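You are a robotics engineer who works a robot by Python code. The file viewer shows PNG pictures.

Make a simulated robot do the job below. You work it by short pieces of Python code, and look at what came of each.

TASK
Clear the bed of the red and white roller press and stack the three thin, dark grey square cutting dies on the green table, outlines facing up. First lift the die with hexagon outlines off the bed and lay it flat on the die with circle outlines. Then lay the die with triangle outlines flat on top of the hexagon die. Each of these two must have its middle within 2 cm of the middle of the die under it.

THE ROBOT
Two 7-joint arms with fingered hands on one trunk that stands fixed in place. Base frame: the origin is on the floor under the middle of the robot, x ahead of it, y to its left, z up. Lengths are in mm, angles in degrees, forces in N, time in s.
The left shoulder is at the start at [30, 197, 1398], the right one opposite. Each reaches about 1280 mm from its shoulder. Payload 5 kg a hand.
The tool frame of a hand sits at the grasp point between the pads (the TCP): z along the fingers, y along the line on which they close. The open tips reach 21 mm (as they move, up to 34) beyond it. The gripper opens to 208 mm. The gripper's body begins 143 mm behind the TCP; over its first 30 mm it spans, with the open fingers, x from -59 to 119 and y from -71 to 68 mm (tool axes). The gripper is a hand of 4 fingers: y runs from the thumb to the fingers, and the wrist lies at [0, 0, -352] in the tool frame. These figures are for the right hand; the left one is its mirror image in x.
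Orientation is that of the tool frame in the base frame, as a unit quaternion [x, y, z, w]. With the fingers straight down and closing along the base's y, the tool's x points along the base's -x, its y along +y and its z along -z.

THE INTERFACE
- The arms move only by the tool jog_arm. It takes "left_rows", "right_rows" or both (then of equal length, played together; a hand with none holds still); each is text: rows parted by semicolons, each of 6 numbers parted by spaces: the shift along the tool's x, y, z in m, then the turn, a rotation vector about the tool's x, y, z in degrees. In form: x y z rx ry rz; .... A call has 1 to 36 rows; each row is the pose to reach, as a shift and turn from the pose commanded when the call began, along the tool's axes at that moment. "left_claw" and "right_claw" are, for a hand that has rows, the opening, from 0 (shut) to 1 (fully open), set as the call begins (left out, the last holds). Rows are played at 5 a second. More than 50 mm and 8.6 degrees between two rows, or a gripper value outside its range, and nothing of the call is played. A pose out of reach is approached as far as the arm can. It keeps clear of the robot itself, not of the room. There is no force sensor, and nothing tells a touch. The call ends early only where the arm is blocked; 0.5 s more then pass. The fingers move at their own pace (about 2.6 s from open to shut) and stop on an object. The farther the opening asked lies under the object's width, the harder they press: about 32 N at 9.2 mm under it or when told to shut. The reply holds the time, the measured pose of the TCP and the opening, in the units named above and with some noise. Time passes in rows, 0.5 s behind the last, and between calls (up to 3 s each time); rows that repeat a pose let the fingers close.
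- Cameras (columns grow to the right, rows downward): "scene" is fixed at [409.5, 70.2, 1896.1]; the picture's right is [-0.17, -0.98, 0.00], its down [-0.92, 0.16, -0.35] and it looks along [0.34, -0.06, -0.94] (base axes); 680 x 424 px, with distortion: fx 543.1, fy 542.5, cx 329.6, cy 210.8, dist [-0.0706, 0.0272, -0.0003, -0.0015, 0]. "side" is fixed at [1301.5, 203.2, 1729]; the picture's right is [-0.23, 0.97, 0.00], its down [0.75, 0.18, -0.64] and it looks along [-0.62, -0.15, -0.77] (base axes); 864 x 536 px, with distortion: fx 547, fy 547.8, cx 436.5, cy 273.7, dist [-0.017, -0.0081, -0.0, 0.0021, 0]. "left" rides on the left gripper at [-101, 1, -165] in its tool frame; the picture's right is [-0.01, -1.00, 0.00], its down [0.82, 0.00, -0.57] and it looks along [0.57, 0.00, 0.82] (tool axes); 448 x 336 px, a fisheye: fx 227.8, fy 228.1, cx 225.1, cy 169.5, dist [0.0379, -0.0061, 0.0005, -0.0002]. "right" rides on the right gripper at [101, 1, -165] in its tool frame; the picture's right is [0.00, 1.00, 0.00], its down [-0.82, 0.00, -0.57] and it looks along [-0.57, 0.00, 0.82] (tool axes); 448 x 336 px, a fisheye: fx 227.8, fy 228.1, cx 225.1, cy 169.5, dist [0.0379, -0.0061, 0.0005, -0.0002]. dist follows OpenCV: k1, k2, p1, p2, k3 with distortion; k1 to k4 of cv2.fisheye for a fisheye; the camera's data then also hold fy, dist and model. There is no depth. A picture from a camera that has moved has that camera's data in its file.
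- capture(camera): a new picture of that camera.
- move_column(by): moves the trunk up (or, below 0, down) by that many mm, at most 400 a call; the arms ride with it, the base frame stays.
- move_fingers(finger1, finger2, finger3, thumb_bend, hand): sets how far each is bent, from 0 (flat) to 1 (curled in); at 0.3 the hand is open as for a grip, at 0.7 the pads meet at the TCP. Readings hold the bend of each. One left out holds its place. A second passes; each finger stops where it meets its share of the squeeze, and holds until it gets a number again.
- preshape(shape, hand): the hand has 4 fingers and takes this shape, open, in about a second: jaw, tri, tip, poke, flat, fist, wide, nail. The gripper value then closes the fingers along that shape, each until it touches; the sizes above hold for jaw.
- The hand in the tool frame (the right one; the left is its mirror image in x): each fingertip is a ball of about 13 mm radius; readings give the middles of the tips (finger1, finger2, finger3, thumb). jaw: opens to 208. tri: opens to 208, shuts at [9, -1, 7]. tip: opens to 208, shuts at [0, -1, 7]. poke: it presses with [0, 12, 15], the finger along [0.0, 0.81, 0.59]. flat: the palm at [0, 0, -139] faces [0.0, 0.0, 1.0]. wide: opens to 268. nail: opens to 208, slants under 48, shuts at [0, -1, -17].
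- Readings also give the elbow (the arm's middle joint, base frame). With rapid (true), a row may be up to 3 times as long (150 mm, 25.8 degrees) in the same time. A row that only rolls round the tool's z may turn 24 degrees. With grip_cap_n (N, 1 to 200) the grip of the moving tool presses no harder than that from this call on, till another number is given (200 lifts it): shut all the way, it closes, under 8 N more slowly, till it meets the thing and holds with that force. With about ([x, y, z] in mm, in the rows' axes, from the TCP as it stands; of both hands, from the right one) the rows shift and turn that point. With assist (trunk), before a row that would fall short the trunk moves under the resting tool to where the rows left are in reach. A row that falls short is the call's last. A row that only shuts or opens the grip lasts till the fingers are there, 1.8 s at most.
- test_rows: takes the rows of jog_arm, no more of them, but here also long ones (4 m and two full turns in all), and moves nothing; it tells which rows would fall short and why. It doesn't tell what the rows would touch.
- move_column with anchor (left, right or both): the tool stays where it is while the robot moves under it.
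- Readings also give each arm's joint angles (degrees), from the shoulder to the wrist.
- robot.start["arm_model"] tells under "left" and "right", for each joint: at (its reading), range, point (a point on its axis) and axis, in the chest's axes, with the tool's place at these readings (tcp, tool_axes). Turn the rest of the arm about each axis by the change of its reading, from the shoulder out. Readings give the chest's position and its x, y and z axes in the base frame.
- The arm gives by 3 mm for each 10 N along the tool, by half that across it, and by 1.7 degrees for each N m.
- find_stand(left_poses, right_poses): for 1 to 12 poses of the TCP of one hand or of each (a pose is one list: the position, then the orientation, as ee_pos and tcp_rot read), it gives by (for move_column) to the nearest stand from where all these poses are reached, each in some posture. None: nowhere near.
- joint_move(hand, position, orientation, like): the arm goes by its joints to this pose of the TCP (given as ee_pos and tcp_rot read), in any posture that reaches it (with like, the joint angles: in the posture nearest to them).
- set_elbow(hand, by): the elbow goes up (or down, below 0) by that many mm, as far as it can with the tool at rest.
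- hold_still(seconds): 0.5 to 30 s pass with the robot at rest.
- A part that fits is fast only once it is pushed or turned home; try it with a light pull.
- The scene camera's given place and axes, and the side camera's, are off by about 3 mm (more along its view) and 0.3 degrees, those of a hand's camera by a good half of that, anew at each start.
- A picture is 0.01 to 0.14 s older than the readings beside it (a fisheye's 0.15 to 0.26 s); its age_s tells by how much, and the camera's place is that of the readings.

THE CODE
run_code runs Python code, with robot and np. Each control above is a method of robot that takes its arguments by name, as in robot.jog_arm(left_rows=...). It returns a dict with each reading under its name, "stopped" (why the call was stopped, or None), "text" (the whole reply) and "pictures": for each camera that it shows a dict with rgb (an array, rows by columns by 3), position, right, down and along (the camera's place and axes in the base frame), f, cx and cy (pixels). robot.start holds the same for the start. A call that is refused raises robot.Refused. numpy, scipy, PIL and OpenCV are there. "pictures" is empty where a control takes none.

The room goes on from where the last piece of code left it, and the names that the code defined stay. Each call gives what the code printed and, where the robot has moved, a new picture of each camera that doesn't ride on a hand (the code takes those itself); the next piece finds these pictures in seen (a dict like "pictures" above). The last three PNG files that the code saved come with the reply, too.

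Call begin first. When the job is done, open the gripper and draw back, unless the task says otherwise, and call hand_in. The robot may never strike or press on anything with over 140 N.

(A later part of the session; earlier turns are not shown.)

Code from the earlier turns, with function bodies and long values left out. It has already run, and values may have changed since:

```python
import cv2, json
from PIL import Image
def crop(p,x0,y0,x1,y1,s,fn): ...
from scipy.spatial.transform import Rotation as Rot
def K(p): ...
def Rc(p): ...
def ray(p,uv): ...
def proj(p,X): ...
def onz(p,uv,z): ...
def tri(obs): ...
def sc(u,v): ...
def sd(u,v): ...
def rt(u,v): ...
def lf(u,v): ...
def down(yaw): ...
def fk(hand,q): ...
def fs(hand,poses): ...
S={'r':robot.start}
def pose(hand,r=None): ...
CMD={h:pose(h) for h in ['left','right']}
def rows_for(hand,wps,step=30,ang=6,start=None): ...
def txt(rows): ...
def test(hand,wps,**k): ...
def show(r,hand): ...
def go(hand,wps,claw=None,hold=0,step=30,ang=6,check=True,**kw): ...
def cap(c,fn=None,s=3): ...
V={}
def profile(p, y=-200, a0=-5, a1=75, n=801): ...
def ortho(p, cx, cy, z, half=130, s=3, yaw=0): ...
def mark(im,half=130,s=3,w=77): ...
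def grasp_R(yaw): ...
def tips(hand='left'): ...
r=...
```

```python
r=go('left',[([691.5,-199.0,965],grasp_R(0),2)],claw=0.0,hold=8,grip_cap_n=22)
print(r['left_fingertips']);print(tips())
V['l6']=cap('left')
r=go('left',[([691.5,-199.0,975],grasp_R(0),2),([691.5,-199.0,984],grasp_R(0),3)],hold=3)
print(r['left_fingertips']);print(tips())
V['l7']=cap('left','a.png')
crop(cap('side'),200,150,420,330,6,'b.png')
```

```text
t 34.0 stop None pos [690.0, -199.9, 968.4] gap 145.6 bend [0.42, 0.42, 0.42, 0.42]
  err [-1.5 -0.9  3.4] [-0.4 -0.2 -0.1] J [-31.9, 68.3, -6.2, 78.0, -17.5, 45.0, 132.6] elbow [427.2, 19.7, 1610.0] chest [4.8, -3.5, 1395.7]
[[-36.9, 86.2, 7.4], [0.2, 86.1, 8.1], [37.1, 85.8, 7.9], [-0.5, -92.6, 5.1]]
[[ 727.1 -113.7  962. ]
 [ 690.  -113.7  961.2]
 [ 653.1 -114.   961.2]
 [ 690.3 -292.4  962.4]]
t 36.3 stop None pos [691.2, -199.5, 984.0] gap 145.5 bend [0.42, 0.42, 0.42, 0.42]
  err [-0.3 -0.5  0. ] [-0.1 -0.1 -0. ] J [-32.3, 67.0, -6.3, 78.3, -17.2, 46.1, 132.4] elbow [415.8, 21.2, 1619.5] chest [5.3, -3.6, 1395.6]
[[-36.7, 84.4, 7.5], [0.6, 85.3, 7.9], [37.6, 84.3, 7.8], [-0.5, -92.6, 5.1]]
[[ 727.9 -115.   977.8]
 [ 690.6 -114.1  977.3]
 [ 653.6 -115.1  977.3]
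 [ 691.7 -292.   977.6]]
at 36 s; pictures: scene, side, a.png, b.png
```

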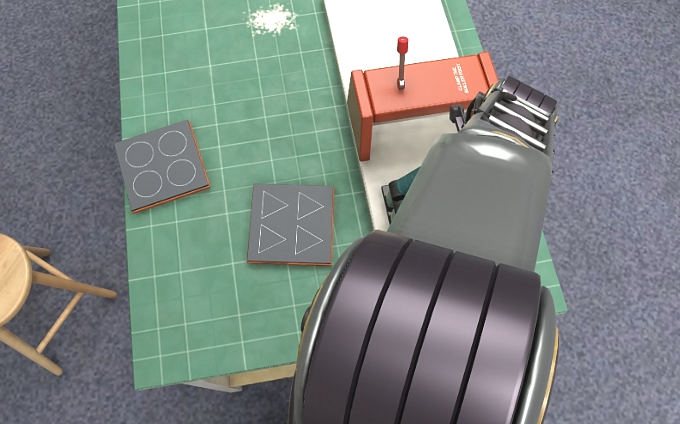

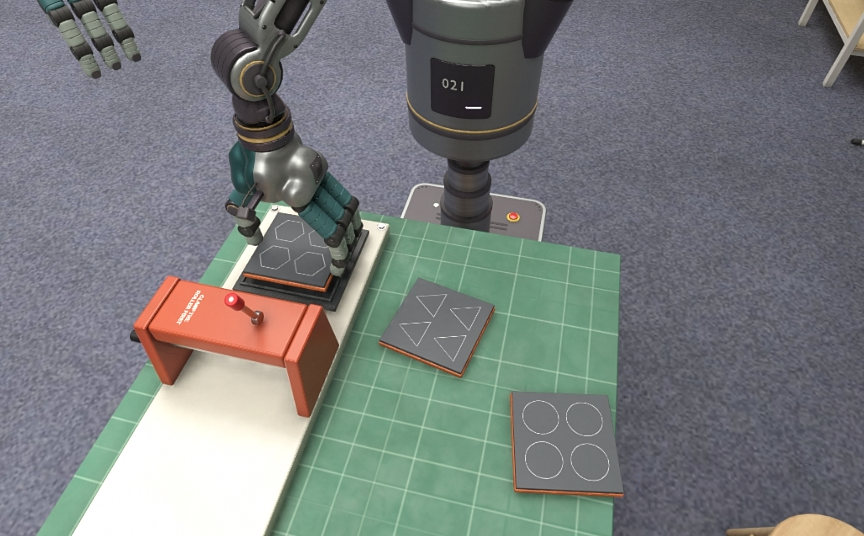

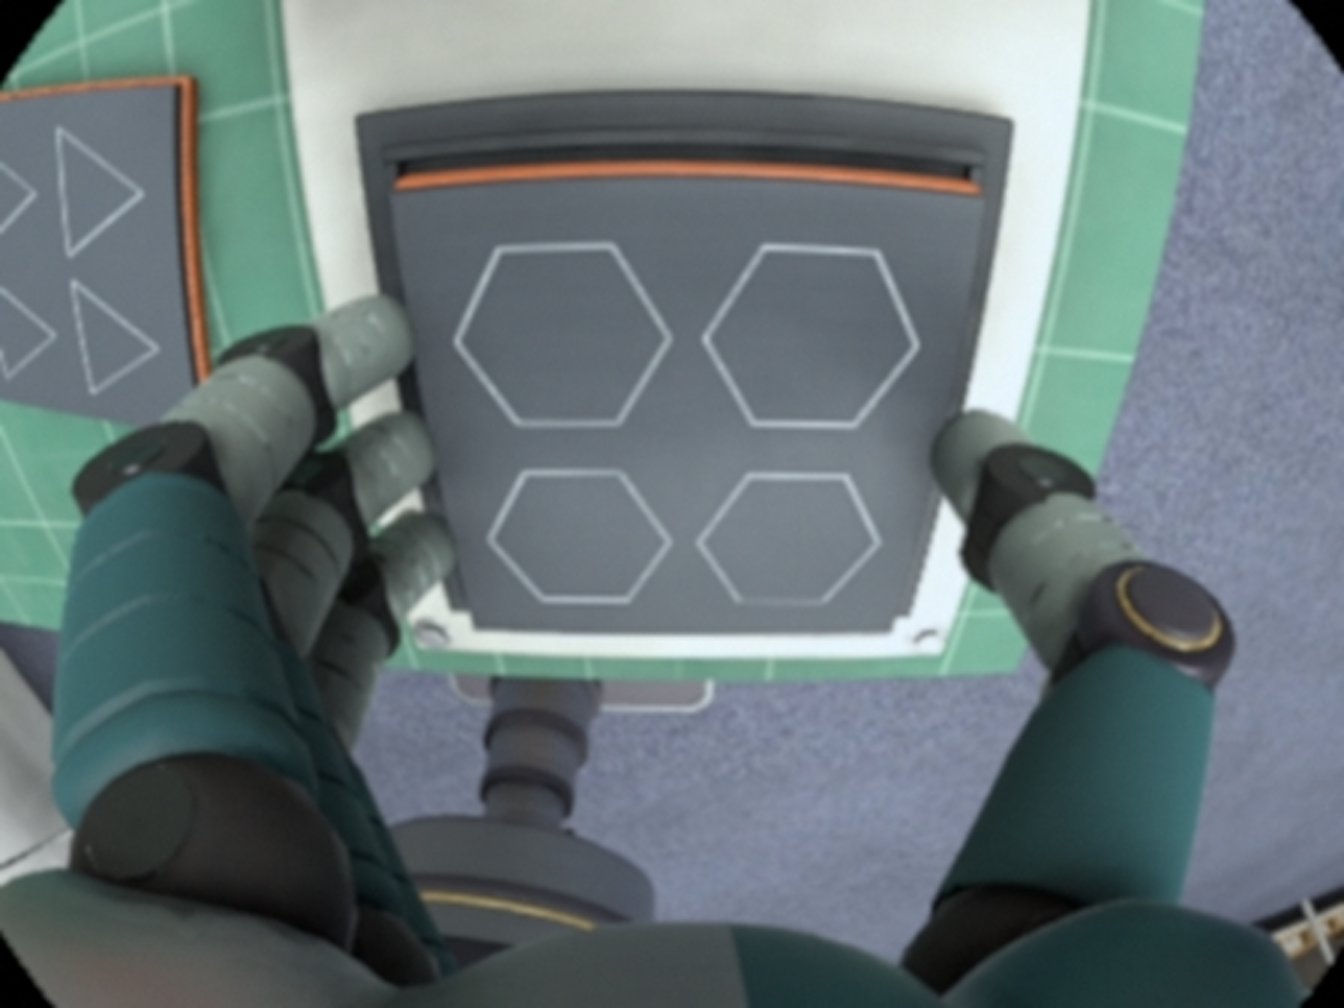

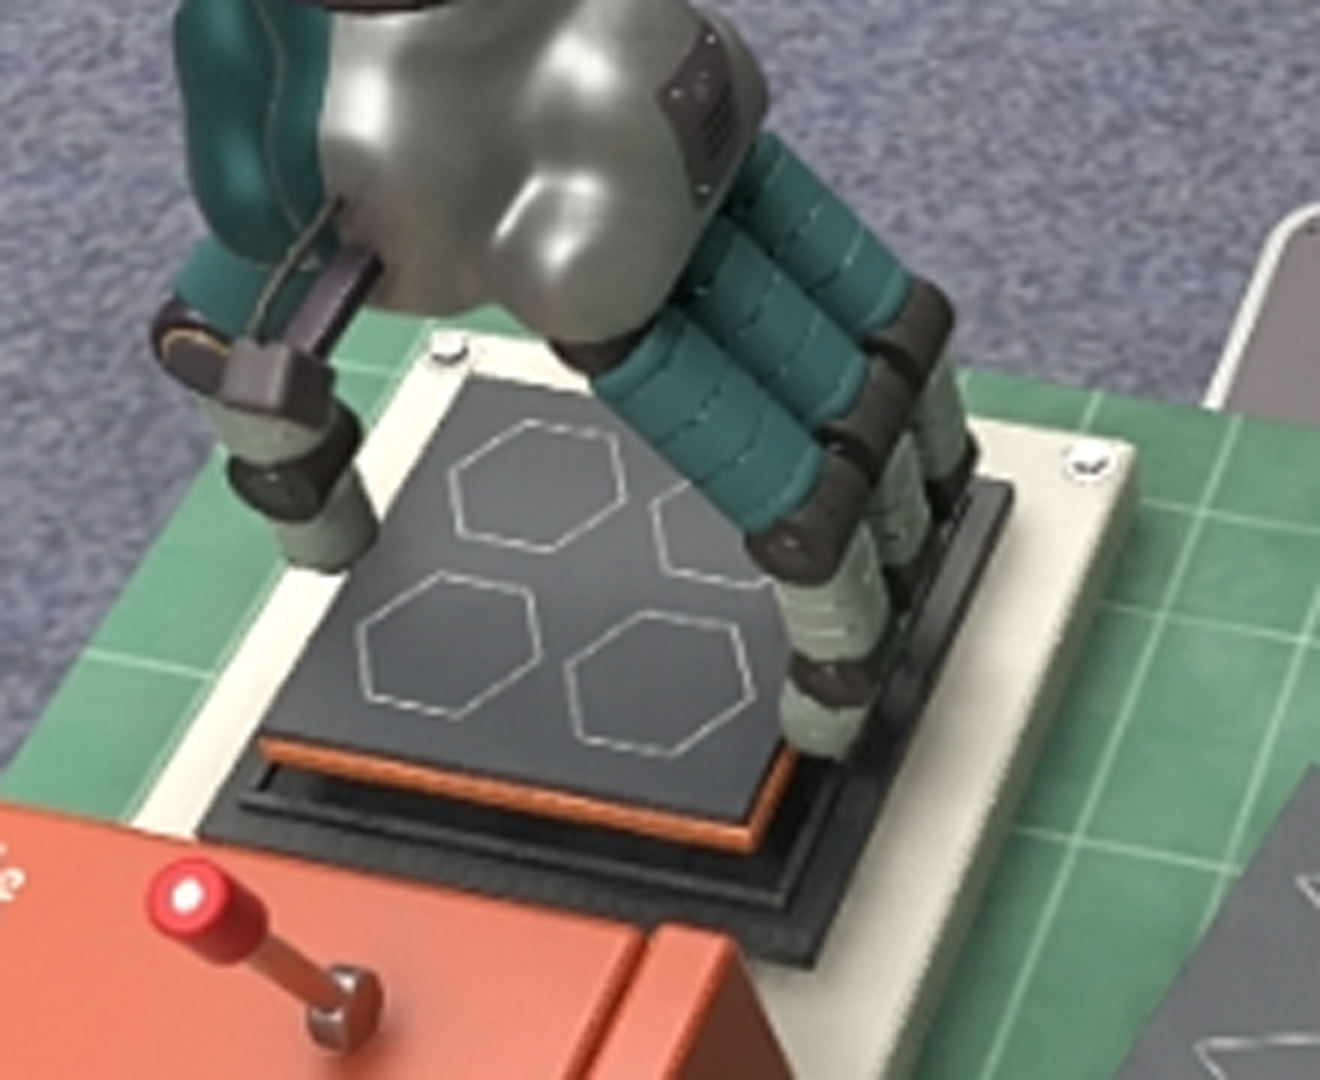

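```python
from scipy.optimize import minimize
from scipy.ndimage import map_coordinates, gaussian_filter
def outline(kind,pitch=34.2,r=None):
    pts=[]
    for sx in (-1,1):
        for sy in (-1,1):
            c=np.array([sx*pitch,sy*pitch])
            if kind=='circ':
                a=np.linspace(0,2*np.pi,60,endpoint=False); pts.append(c+(r or 28.4)*np.c_[np.cos(a),np.sin(a)])
            else:
                n=6 if kind=='hex' else 3; rr=r or (30.3 if kind=='hex' else 32.6)
                a=-np.pi/2+2*np.pi*np.arange(n+1)/n; v=c+rr*np.c_[np.cos(a),np.sin(a)]
                for i in range(n): pts.append(v[i]+(v[i+1]-v[i])*np.linspace(0,1,60//n,endpoint=False)[:,None])
    pts=np.vstack(pts); return np.c_[pts,np.zeros(len(pts))]
def fit(pics,kind,x0,free=(0,1,2,3,4,5),sig=(2,1,.7),r=None,pitch=34.2):
    M=outline(kind,pitch,r); x=np.array(x0,float); free=list(free)
    for s in sig:
        G=[]
        for p in pics:
            g=p['rgb'].astype(float).mean(2); g=np.clip(g-cv2.medianBlur(g.astype(np.uint8),9),0,40); G.append(gaussian_filter(g,s))
        def f(y):
            z=x.copy(); z[free]=y
            X=Rot.from_euler('xyz',z[3:],degrees=True).apply(M)+z[:3]
            return -sum(map_coordinates(g,proj(p,X)[:,::-1].T,order=1).mean() for p,g in zip(pics,G))
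        res=minimize(f,x[free],method='Nelder-Mead',options=dict(initial_simplex=np.vstack([x[free],x[free]+np.eye(len(free))*s]),xatol=.01,fatol=1e-4,maxiter=3000)); x[free]=res.x
    return x,-res.fun
def inhand(p,x):
    # die centre in camera-fixed coordinates
    return Rc(p).T@(x[:3]-p['position'])
for k,z in [('l3',960),('l4',960),('l6',960),('l7',975)]:
    x,s=fit([V[k]],'hex',[691,-201,z,0,0,0]); print(k,x,round(s,1),inhand(V[k],x))
for i in range(2):
    S['r']=robot.hold_still(seconds=2); p=cap('left'); x,s=fit([p],'hex',[691,-201,975,0,0,0]); print(x,round(s,1),inhand(p,x),S['r']['left_finger_gap'])
print('circ',fit([V['l1']],'circ',[926,318,919,0,0,10.5]),fit([V['l1'],V['sd'],cap('scene')],'circ',[926,318,919,0,0,10.5],free=(0,1,2,5)))
print('tri',fit([V['l2']],'tri',[759,79,919,0,0,-12]))
```

```text
l3 [ 689.9 -199.9  958.7   -0.2    0.1   -0.1] 28.0 [  2.7 -47.6 244.1]
l4 [ 690.7 -200.7  960.4    0.2   -0.    -0. ] 29.2 [  1.9 -22.  206.5]
l6 [ 690.9 -202.9  960.1   -0.     0.1   -0.2] 30.4 [  2.5 -17.7 200.9]
l7 [ 690.8 -202.3  975.8    0.2   -0.    -0. ] 28.3 [  2.6 -18.  201.3]
[ 690.7 -202.2  975.8    0.2   -0.    -0. ] 29.0 [  2.6 -18.  201.3] 145.5
[ 690.8 -202.2  975.8    0.2   -0.1   -0.1] 29.9 [  2.6 -18.  201.3] 145.5
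circ (array([925.4, 318. , 917.6,   0.1,  -0.2,  10.4]), np.float64(26.947271208348585)) (array([925.3, 317.3, 919.3,   0. ,   0. ,  10.5]), np.float64(50.29322877932484))
tri (array([759.8,  85.2, 918.4,  -0.1,  -0.5, -11.8]), np.float64(25.776473485950177))
at 40 s; pictures: scene, side
```

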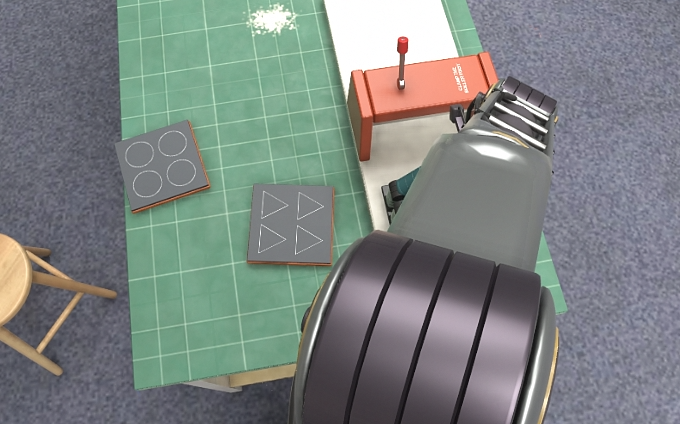

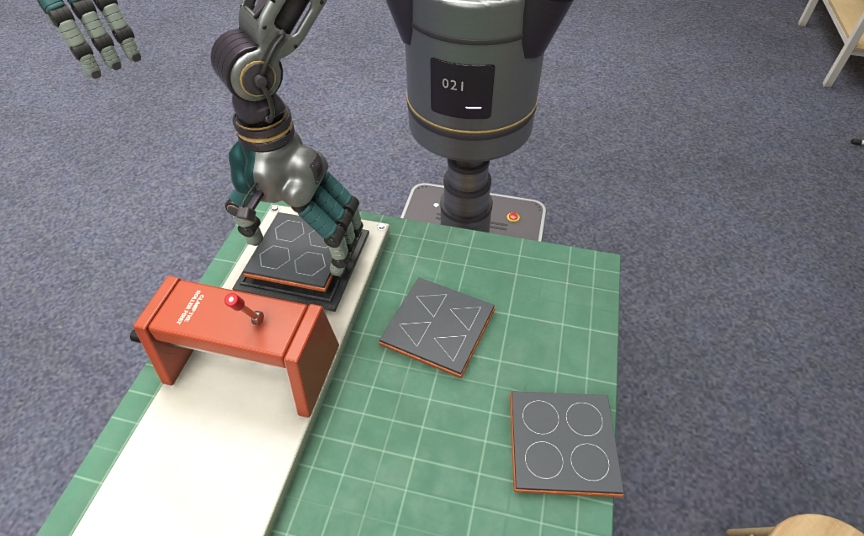

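```python
go('left',[([691.5,-199,1000],grasp_R(0),5),([692,-190,1002],grasp_R(0),9),([705,20,1000],grasp_R(4),15),([712,35,998],grasp_R(4),8)],hold=1)
p=cap('left'); pp,RR=pose('left'); x,s=fit([p],'hex',list(pp+[0,-3,-8])+[0,0,4]); print(x,s,inhand(p,x))
assert abs(inhand(p,x)[2]-201.3)<2
go('left',[([718,47,996],grasp_R(4),8),([915,310,975],grasp_R(10.5),14),([925.4,320.5,973],grasp_R(10.5),6)],hold=3)
p=cap('left','a.png'); pp,RR=pose('left'); x,s=fit([p],'hex',list(pp+[0,-3,-8])+[0,0,10.5]); print(x,s,inhand(p,x))
crop(cap('side'),460,330,680,530,5,'b.png')
```

```text
t 45.4 stop None pos [711.3, 34.7, 998.5] gap 145.4 bend [0.42, 0.42, 0.42, 0.42]
  err [-0.7 -0.3  0.5] [-0.1 -0.   0. ] J [-18.7, 54.3, -10.1, 92.7, -19.1, 39.5, 122.0] elbow [422.6, 163.1, 1672.7] chest [4.6, -2.6, 1395.9]
[711.8  33.1 988.8   0.2   0.    4.1] 29.569631620807908 [  2.6 -18.1 201.3]
t 51.9 stop None pos [925.8, 321.5, 974.1] gap 145.0 bend [0.42, 0.42, 0.42, 0.42]
  err [0.4 1.  1.1] [-0.  -0.2  0.3] J [6.4, 73.4, -7.2, 37.4, -14.9, 66.5, 98.1] elbow [495.3, 282.6, 1468.1] chest [5.9, -1.8, 1394.6]
[926.1 318.2 964.8   0.4  -0.2  10.7] 29.507489863192315 [  2.7 -18.2 201.4]
at 52 s; pictures: scene, side, a.png, b.png
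```

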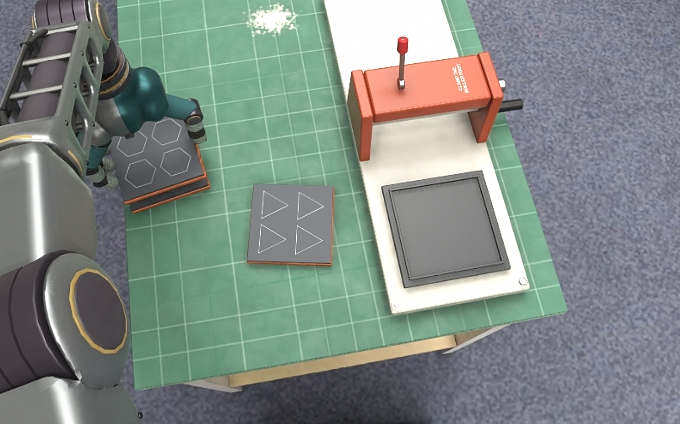

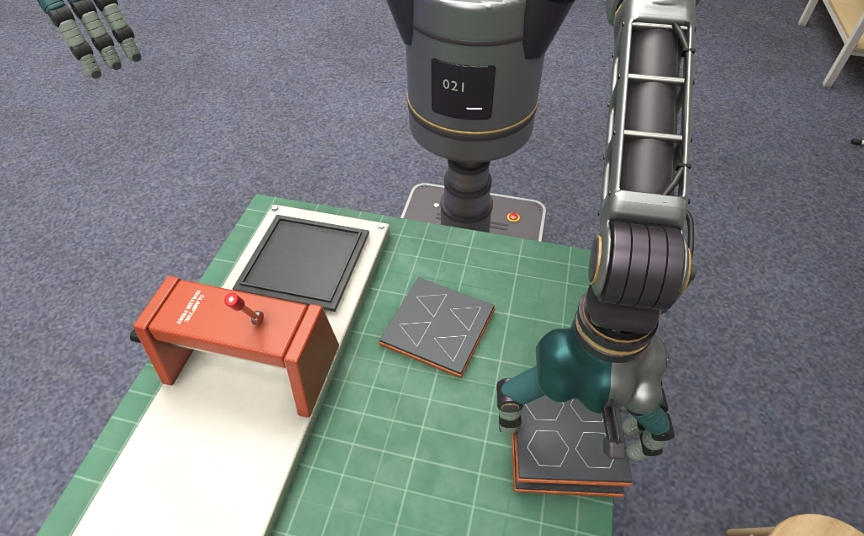

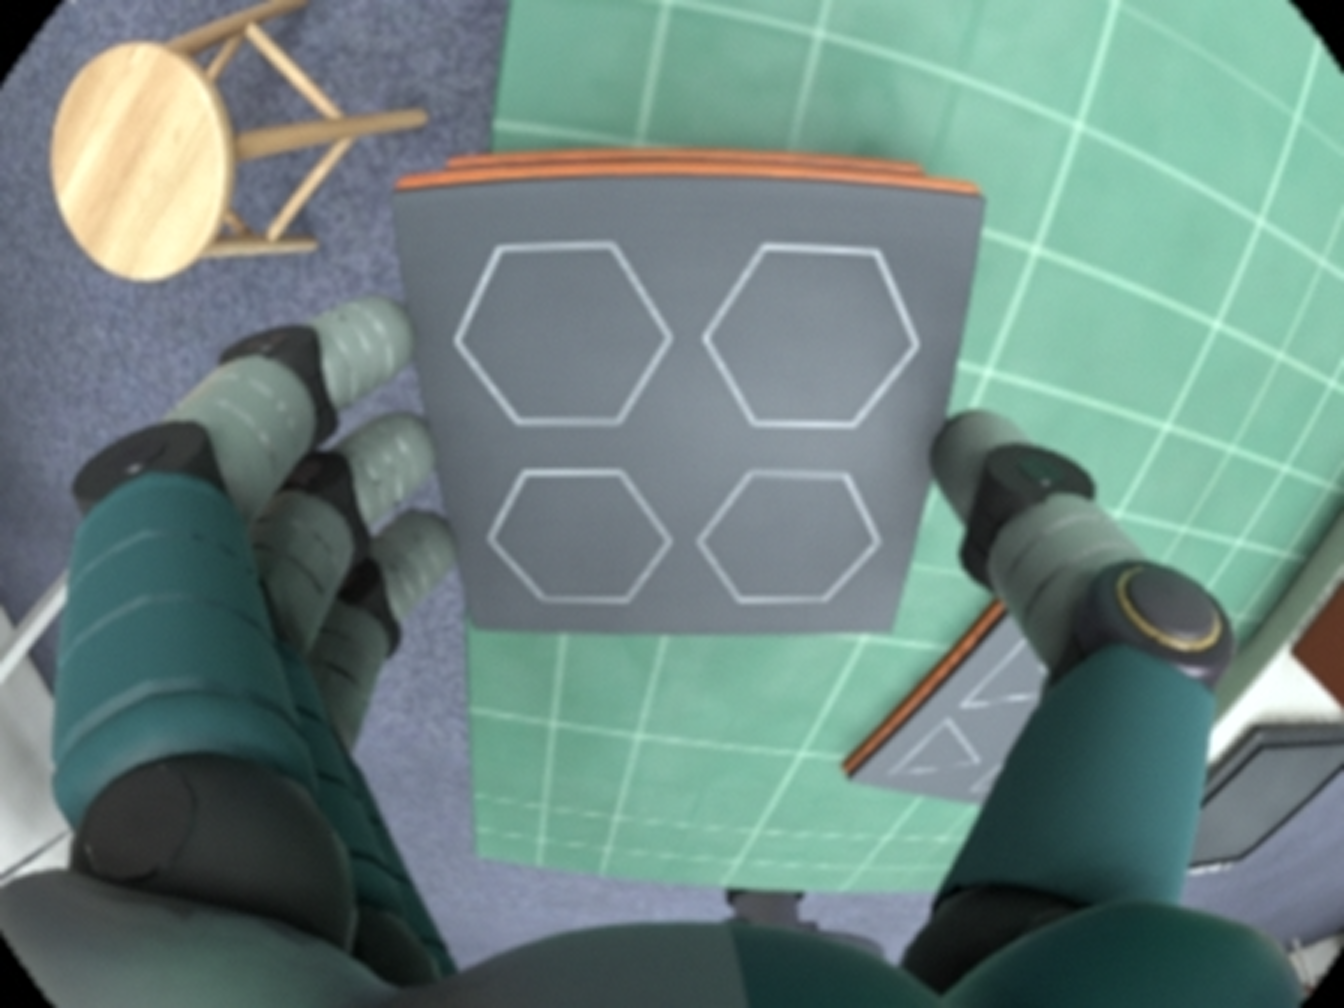

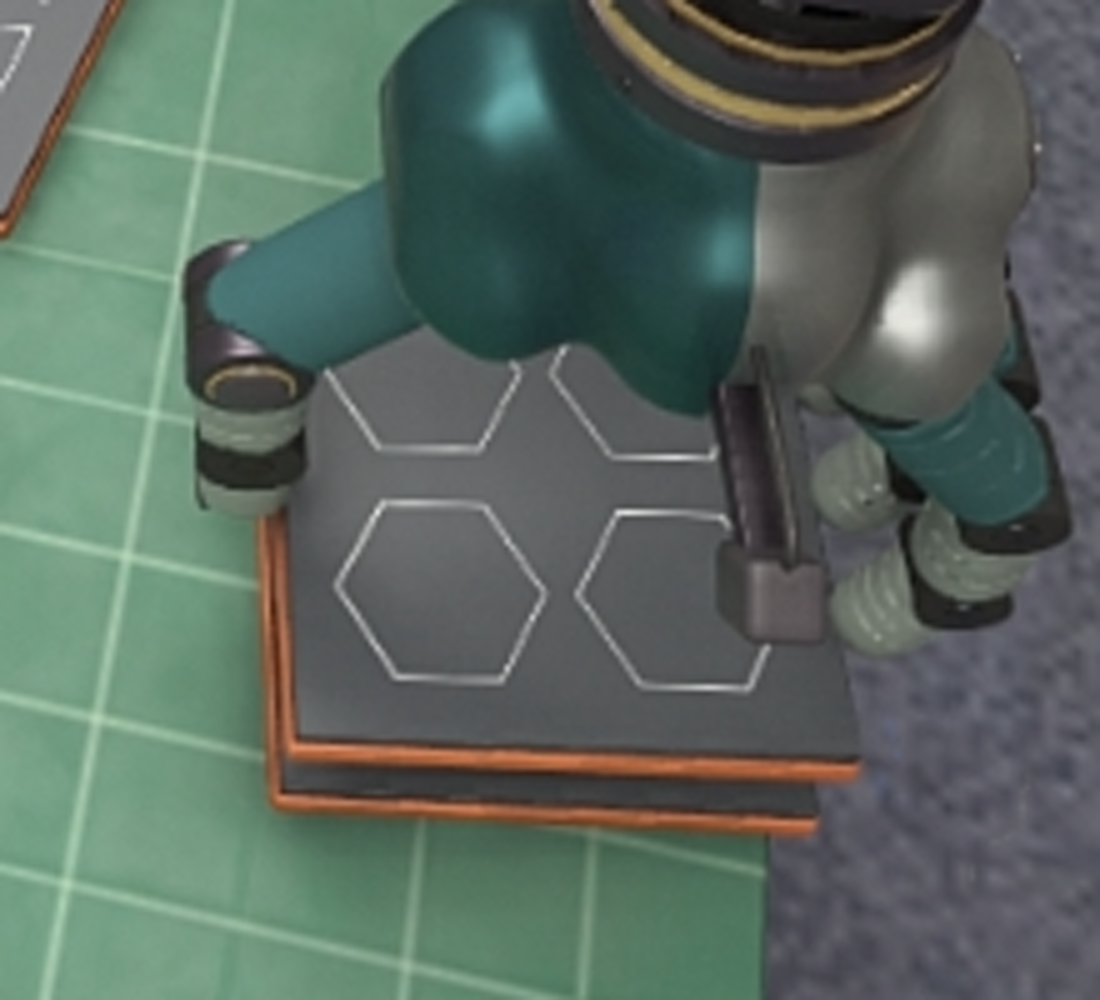

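```python
for z,st in [(949,5),(945,2),(943,2),(941,2)]:
    go('left',[([925,319.8,z],grasp_R(10.4),st)],hold=2)
    p=cap('left'); pp,RR=pose('left'); x,s=fit([p],'hex',list(pp+[0,-3,-8])+[0,0,10.5]); print('   die',x,round(s,1),inhand(p,x))
p=cap('left','a.png')
crop(cap('side'),460,330,680,530,5,'b.png')
```

```text
t 53.5 stop None pos [925.0, 319.4, 950.2] gap 145.0 bend [0.42, 0.42, 0.42, 0.42]
  err [ 0.  -0.4  1.2] [-0.  -0.2 -0.2] J [6.9, 75.5, -7.3, 36.1, -14.9, 65.8, 97.5] elbow [500.6, 281.2, 1447.4] chest [6.0, -1.8, 1394.6]
   die [925.3 317.5 940.5   0.6  -0.1  10.2] 29.7 [  2.7 -18.3 201.5]
t 55.1 stop None pos [925.2, 319.6, 947.0] gap 145.0 bend [0.42, 0.42, 0.42, 0.42]
  err [ 0.2 -0.2  2. ] [ 0.1 -0.2 -0.2] J [6.9, 75.6, -7.3, 36.4, -14.9, 65.4, 97.5] elbow [501.7, 282.0, 1445.5] chest [5.9, -1.8, 1394.6]
   die [925.4 317.2 936.6   0.5  -0.2  10.2] 28.3 [  2.7 -18.3 201.5]
t 55.8 stop None pos [924.2, 318.9, 942.2] gap 145.0 bend [0.42, 0.42, 0.42, 0.42]
  err [-0.8 -0.9 -0.8] [ 0.1 -0.1 -0.2] J [7.0, 75.9, -7.3, 36.0, -14.9, 65.5, 97.5] elbow [500.6, 280.4, 1444.6] chest [6.1, -1.7, 1394.6]
   die [925.  316.8 933.4   0.5  -0.1  10.2] 29.4 [  2.7 -18.3 201.5]
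t 56.6 stop None pos [924.7, 320.8, 943.0] gap 145.0 bend [0.42, 0.42, 0.42, 0.42]
  err [-0.3  1.   2. ] [-0.2 -0.2 -0.2] J [7.2, 76.1, -7.2, 35.7, -14.8, 65.5, 97.3] elbow [497.7, 286.3, 1444.4] chest [5.9, -1.8, 1394.6]
   die [925.6 317.3 932.3   0.4  -0.1  10.3] 27.9 [  2.7 -18.3 201.5]
at 57 s; pictures: scene, side, a.png, b.png
```

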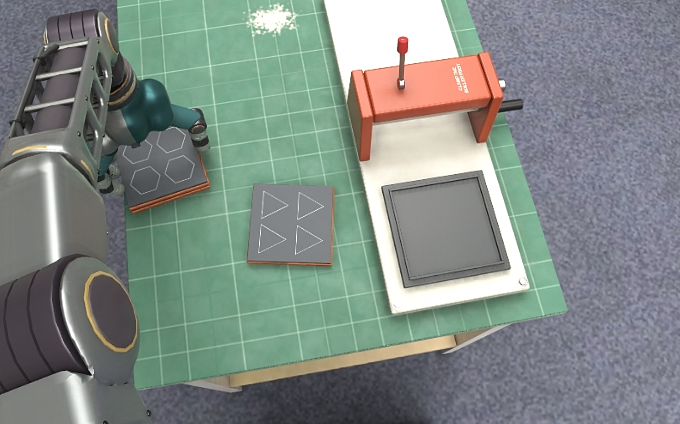

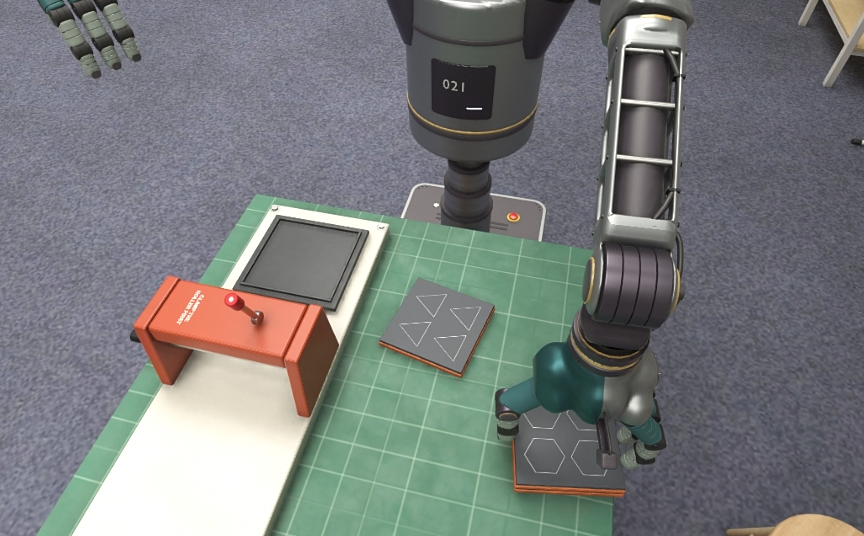

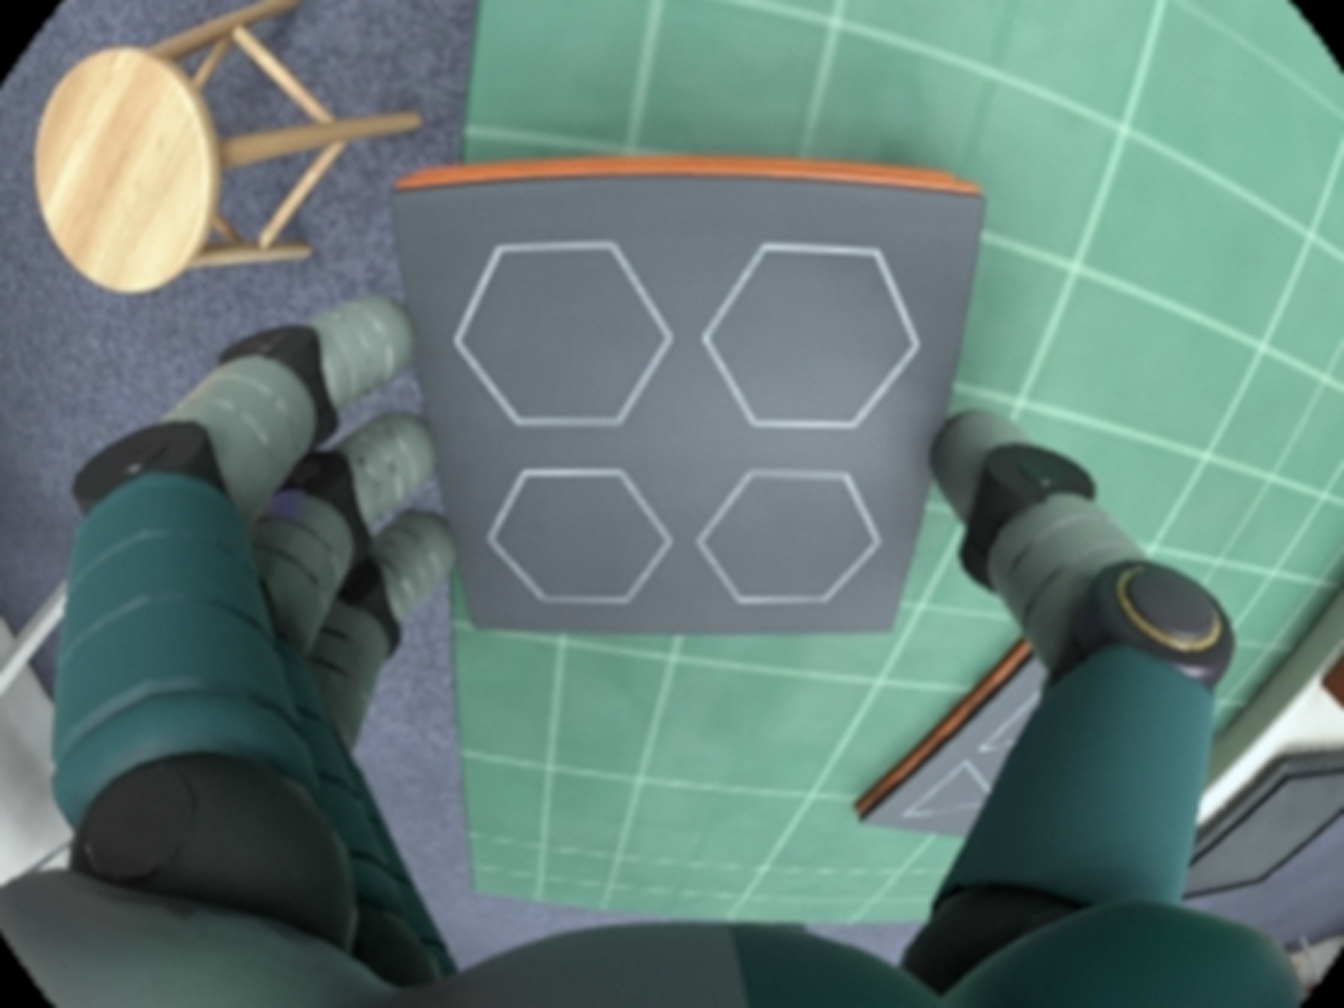

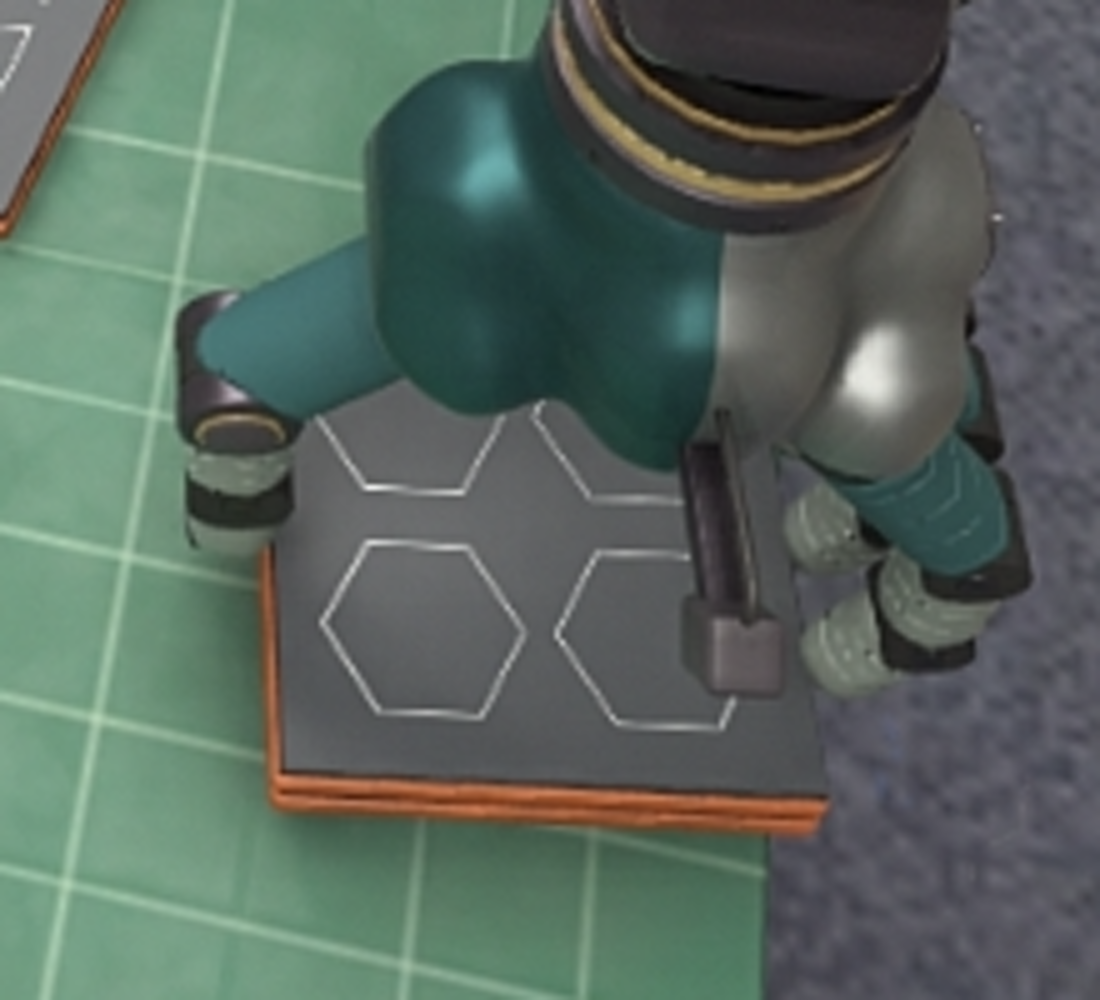

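```python
go('left',[([925,319.8,939],grasp_R(10.4),2)],hold=3)
for i in range(2):
    p=cap('left'); pp,RR=pose('left'); x,s=fit([p],'hex',list(pp+[0,-3,-8])+[0,0,10.5]); print('   die',x,round(s,1),inhand(p,x))
    S['r']=robot.hold_still(seconds=0.5); show(S['r'],'left')
```

```text
t 57.5 stop None pos [924.6, 319.1, 942.1] gap 145.0 bend [0.42, 0.42, 0.42, 0.42]
  err [-0.4 -0.7  3.1] [-0.4 -0.2 -0.2] J [7.3, 76.2, -7.1, 35.5, -14.7, 65.6, 97.2] elbow [500.0, 284.5, 1441.5] chest [5.5, -1.9, 1394.7]
   die [924.8 317.8 933.4   0.   -0.1  10.2] 29.1 [  2.6 -18.1 201.3]
t 58.0 stop None pos [924.6, 319.1, 942.1] gap 145.0 bend [0.42, 0.42, 0.42, 0.42]
  err [-0.4 -0.7  3.1] [-0.4 -0.2 -0.2] J [7.3, 76.2, -7.1, 35.5, -14.7, 65.6, 97.2] elbow [500.0, 284.5, 1441.5] chest [5.5, -1.9, 1394.7]
   die [924.8 317.8 933.4   0.   -0.1  10.2] 29.8 [  2.6 -18.1 201.3]
t 58.5 stop None pos [924.6, 319.1, 942.1] gap 145.0 bend [0.42, 0.42, 0.42, 0.42]
  err [-0.4 -0.7  3.1] [-0.4 -0.2 -0.2] J [7.3, 76.2, -7.1, 35.5, -14.7, 65.6, 97.2] elbow [500.0, 284.5, 1441.5] chest [5.5, -1.9, 1394.7]
at 59 s; pictures: scene, side
```

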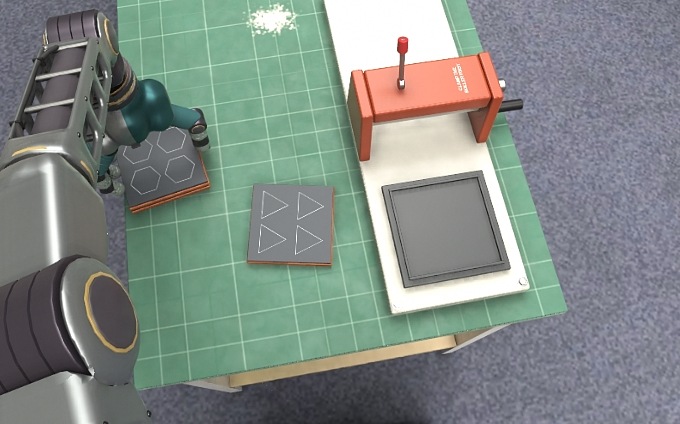

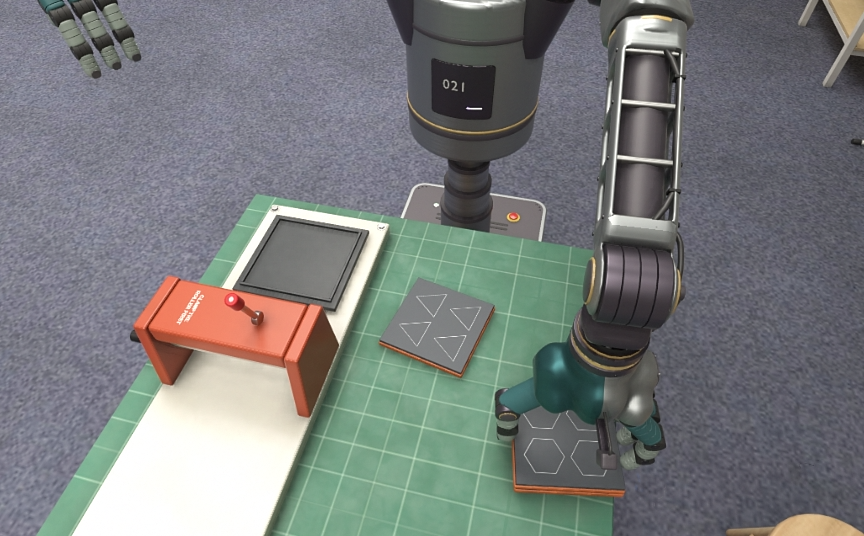

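```python
go('left',[([925,319.8,940.5],grasp_R(10.4),2)],claw=0.84,hold=5)
print(S['r']['left_fingertips'])
go('left',[([925,319.8,970],grasp_R(10.4),8),([915,318,1010],grasp_R(10.4),15)],hold=3)
p=cap('left','a.png'); xh,s=fit([p],'hex',[925,318,933,0,0,10.4]); print('hex',xh,s)
go('left',[([759.3,81.5,1010],grasp_R(-11.9),25),([759.3,81.5,965],grasp_R(-11.9),15)],claw=0.81,hold=4)
p=cap('left'); xt,s=fit([p],'tri',[759.8,85.2,918,0,0,-12]); print('tri',xt,s); print(tips())
Image.fromarray(mark(ortho(p,758.9,79,918,yaw=-11.9))).save('b.png')
```

```text
t 60.1 stop None pos [924.7, 320.5, 939.6] gap 173.8 bend [0.36, 0.36, 0.36, 0.37]
  err [-0.3  0.7 -0.9] [-0.  -0.2 -0.2] J [7.1, 76.4, -7.3, 35.5, -14.8, 65.5, 97.4] elbow [502.9, 278.9, 1441.4] chest [5.8, -1.9, 1394.6]
[[-37.0, 100.2, 7.6], [0.2, 99.3, 8.1], [36.8, 99.5, 7.8], [0.1, -103.6, 5.3]]
t 62.1 stop None pos [913.7, 316.8, 1011.8] gap 173.9 bend [0.36, 0.36, 0.36, 0.37]
  err [-1.3 -1.2  1.8] [-0.  -0.2 -0.2] J [4.9, 68.4, -7.9, 43.4, -14.6, 65.9, 98.3] elbow [487.5, 283.9, 1511.8] chest [5.9, -1.8, 1394.6]
hex [926.4 317.3 931.    0.8   0.2  10.3] 26.532468848658713
t 66.4 stop None pos [757.8, 80.7, 967.3] gap 167.2 bend [0.38, 0.38, 0.38, 0.38]
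  err [-1.5 -0.8  2.3] [-0.3 -0.3  0.2] J [-10.9, 57.8, -6.2, 85.7, -23.7, 41.1, 104.2] elbow [450.9, 198.8, 1626.2] chest [6.0, -2.5, 1395.5]
tri [759.1  86.  918.    0.3  -0.6 -12. ] 28.061290694158817
[[814.  167.9 961.3]
 [777.9 176.3 960.4]
 [740.7 183.  960. ]
 [737.2 -16.5 960.5]]
at 66 s; pictures: scene, side, a.png, b.png
```

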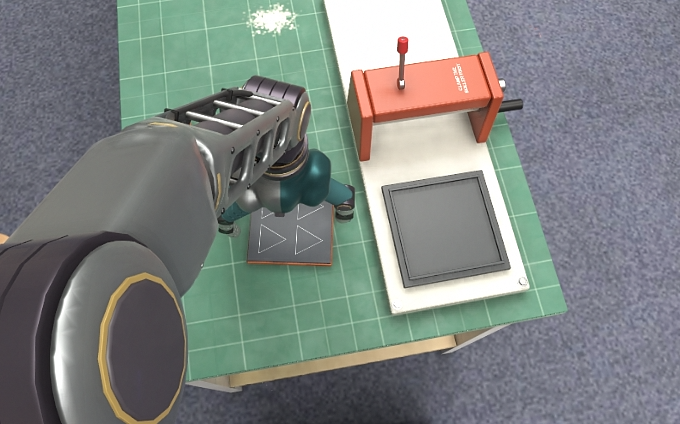

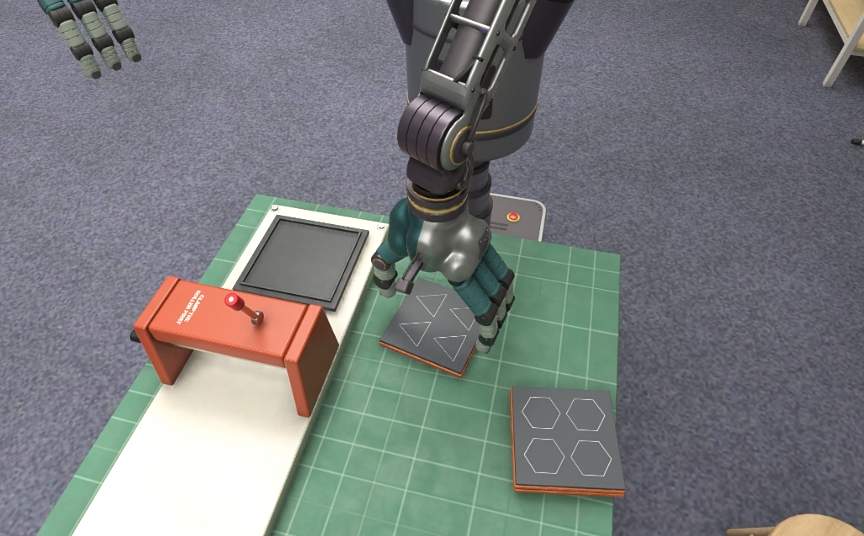

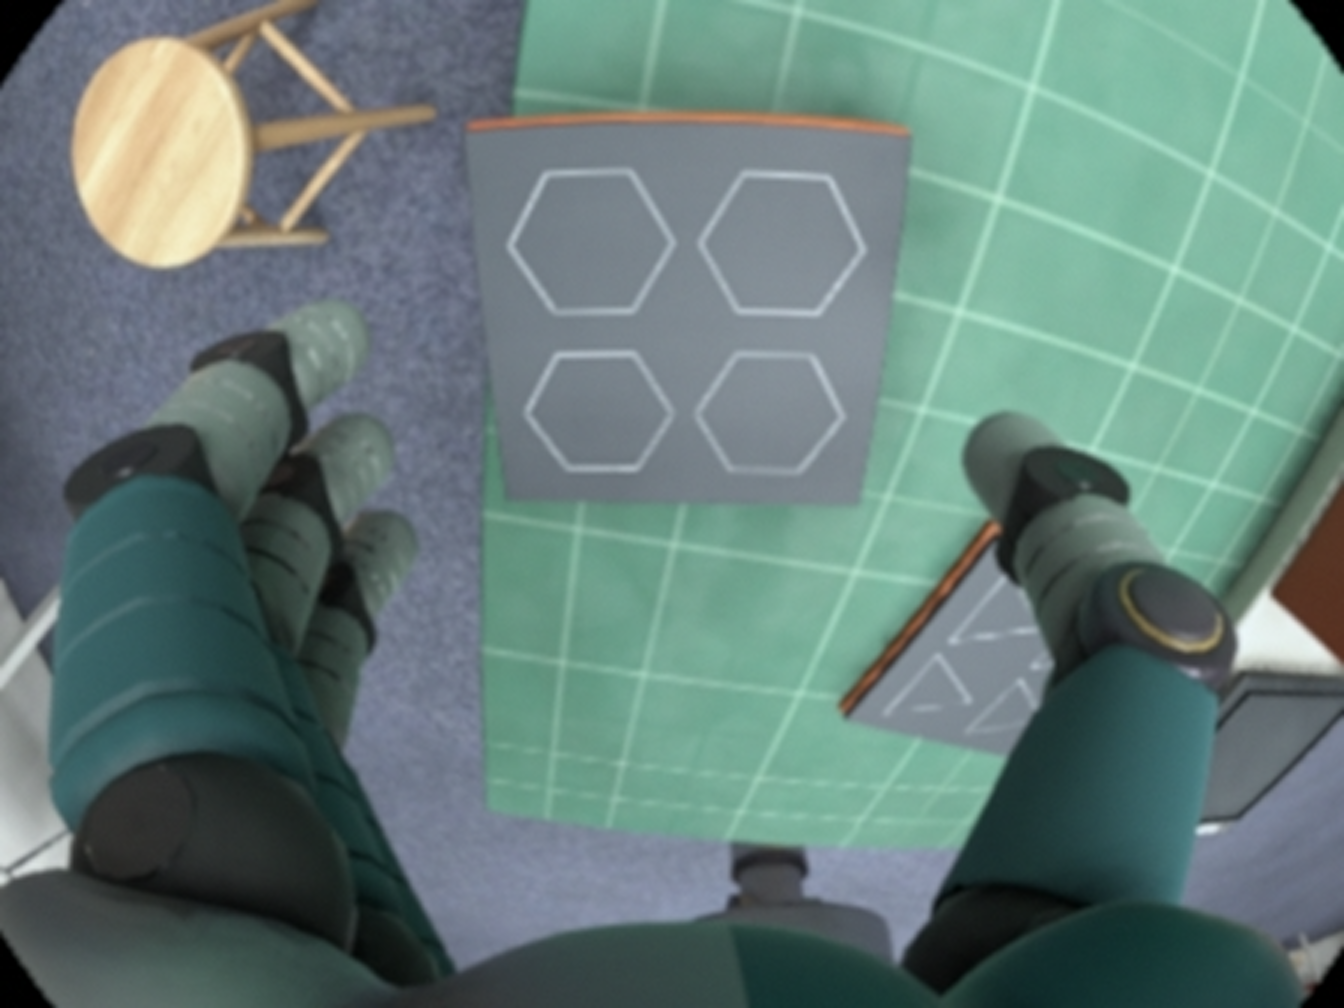

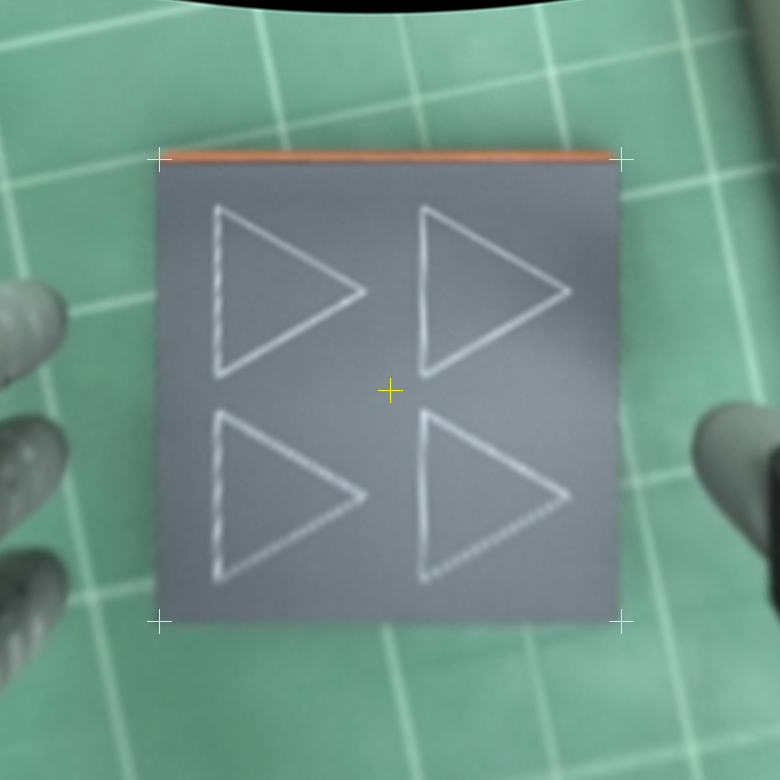

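```python
Rg=grasp_R(-12)
go('left',[([759.4,82.2,935],Rg,8),([759.4,82.2,922.5],Rg,3)],hold=3)
print(tips())
go('left',[CMD['left']],claw=0.0,hold=5,grip_cap_n=8)
r=go('left',[CMD['left']],claw=0.0,hold=5,grip_cap_n=22)
print(r['left_fingertips']);print(tips())
p=cap('left'); x,s=fit([p],'tri',xt); print('   die',x,round(s,1),inhand(p,x))
go('left',[([759.4,82.2,930],Rg,2),([759.4,82.2,940],Rg,3)],hold=3)
p=cap('left','a.png'); x,s=fit([p],'tri',x+[0,0,16,0,0,0]); print('   die',x,round(s,1),inhand(p,x))
S['r']=robot.hold_still(seconds=2)
p=cap('left'); x,s=fit([p],'tri',x); print('   die',x,round(s,1),inhand(p,x))
crop(cap('side'),340,210,560,410,5,'b.png')
```

```text
t 68.9 stop None pos [758.9, 82.1, 923.0] gap 167.2 bend [0.38, 0.38, 0.38, 0.38]
  err [-0.5 -0.1  0.5] [-0.3 -0.3  0.3] J [-10.2, 61.6, -7.0, 84.4, -23.6, 38.4, 104.0] elbow [467.7, 197.1, 1601.8] chest [6.0, -2.5, 1395.5]
[[815.1 169.3 917. ]
 [779.  177.7 916.1]
 [741.8 184.4 915.7]
 [738.3 -15.1 916.2]]
t 71.1 stop None pos [759.0, 81.1, 924.1] gap 145.5 bend [0.43, 0.43, 0.43, 0.41]
  err [-0.4 -1.1  1.6] [-0.3 -0.3  0.3] J [-10.3, 61.7, -7.1, 84.3, -23.6, 38.4, 104.1] elbow [464.8, 193.2, 1596.3] chest [6.0, -2.6, 1395.5]
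t 72.4 stop None pos [759.0, 81.4, 924.2] gap 143.7 bend [0.43, 0.43, 0.43, 0.41]
  err [-0.4 -0.8  1.7] [-0.3 -0.3  0.3] J [-10.2, 61.6, -7.1, 84.4, -23.6, 38.4, 104.1] elbow [464.8, 193.2, 1596.3] chest [6.0, -2.5, 1395.5]
[[-37.0, 83.8, 8.9], [-0.4, 83.0, 8.1], [36.8, 83.1, 9.3], [0.0, -96.0, 4.5]]
[[812.3 156.  916.6]
 [776.3 162.7 917.2]
 [739.9 170.3 915.7]
 [739.6 -12.5 918.5]]
   die [758.1  82.9 918.3   0.2  -0.5 -11.8] 28.6 [ -0.9 -15.4 198.2]
t 74.7 stop None pos [758.2, 82.9, 942.3] gap 143.6 bend [0.43, 0.43, 0.43, 0.41]
  err [-1.2  0.7  2.3] [-0.3 -0.3  0.3] J [-10.1, 60.0, -6.1, 85.1, -24.5, 39.5, 104.7] elbow [458.9, 196.3, 1611.0] chest [6.3, -2.5, 1395.7]
   die [758.3  84.7 935.    0.2  -0.5 -11.9] 30.3 [ -0.8 -15.5 198.4]
   die [758.2  84.8 934.9   0.2  -0.5 -11.9] 31.4 [ -0.8 -15.5 198.4]
at 77 s; pictures: scene, side, a.png, b.png
```

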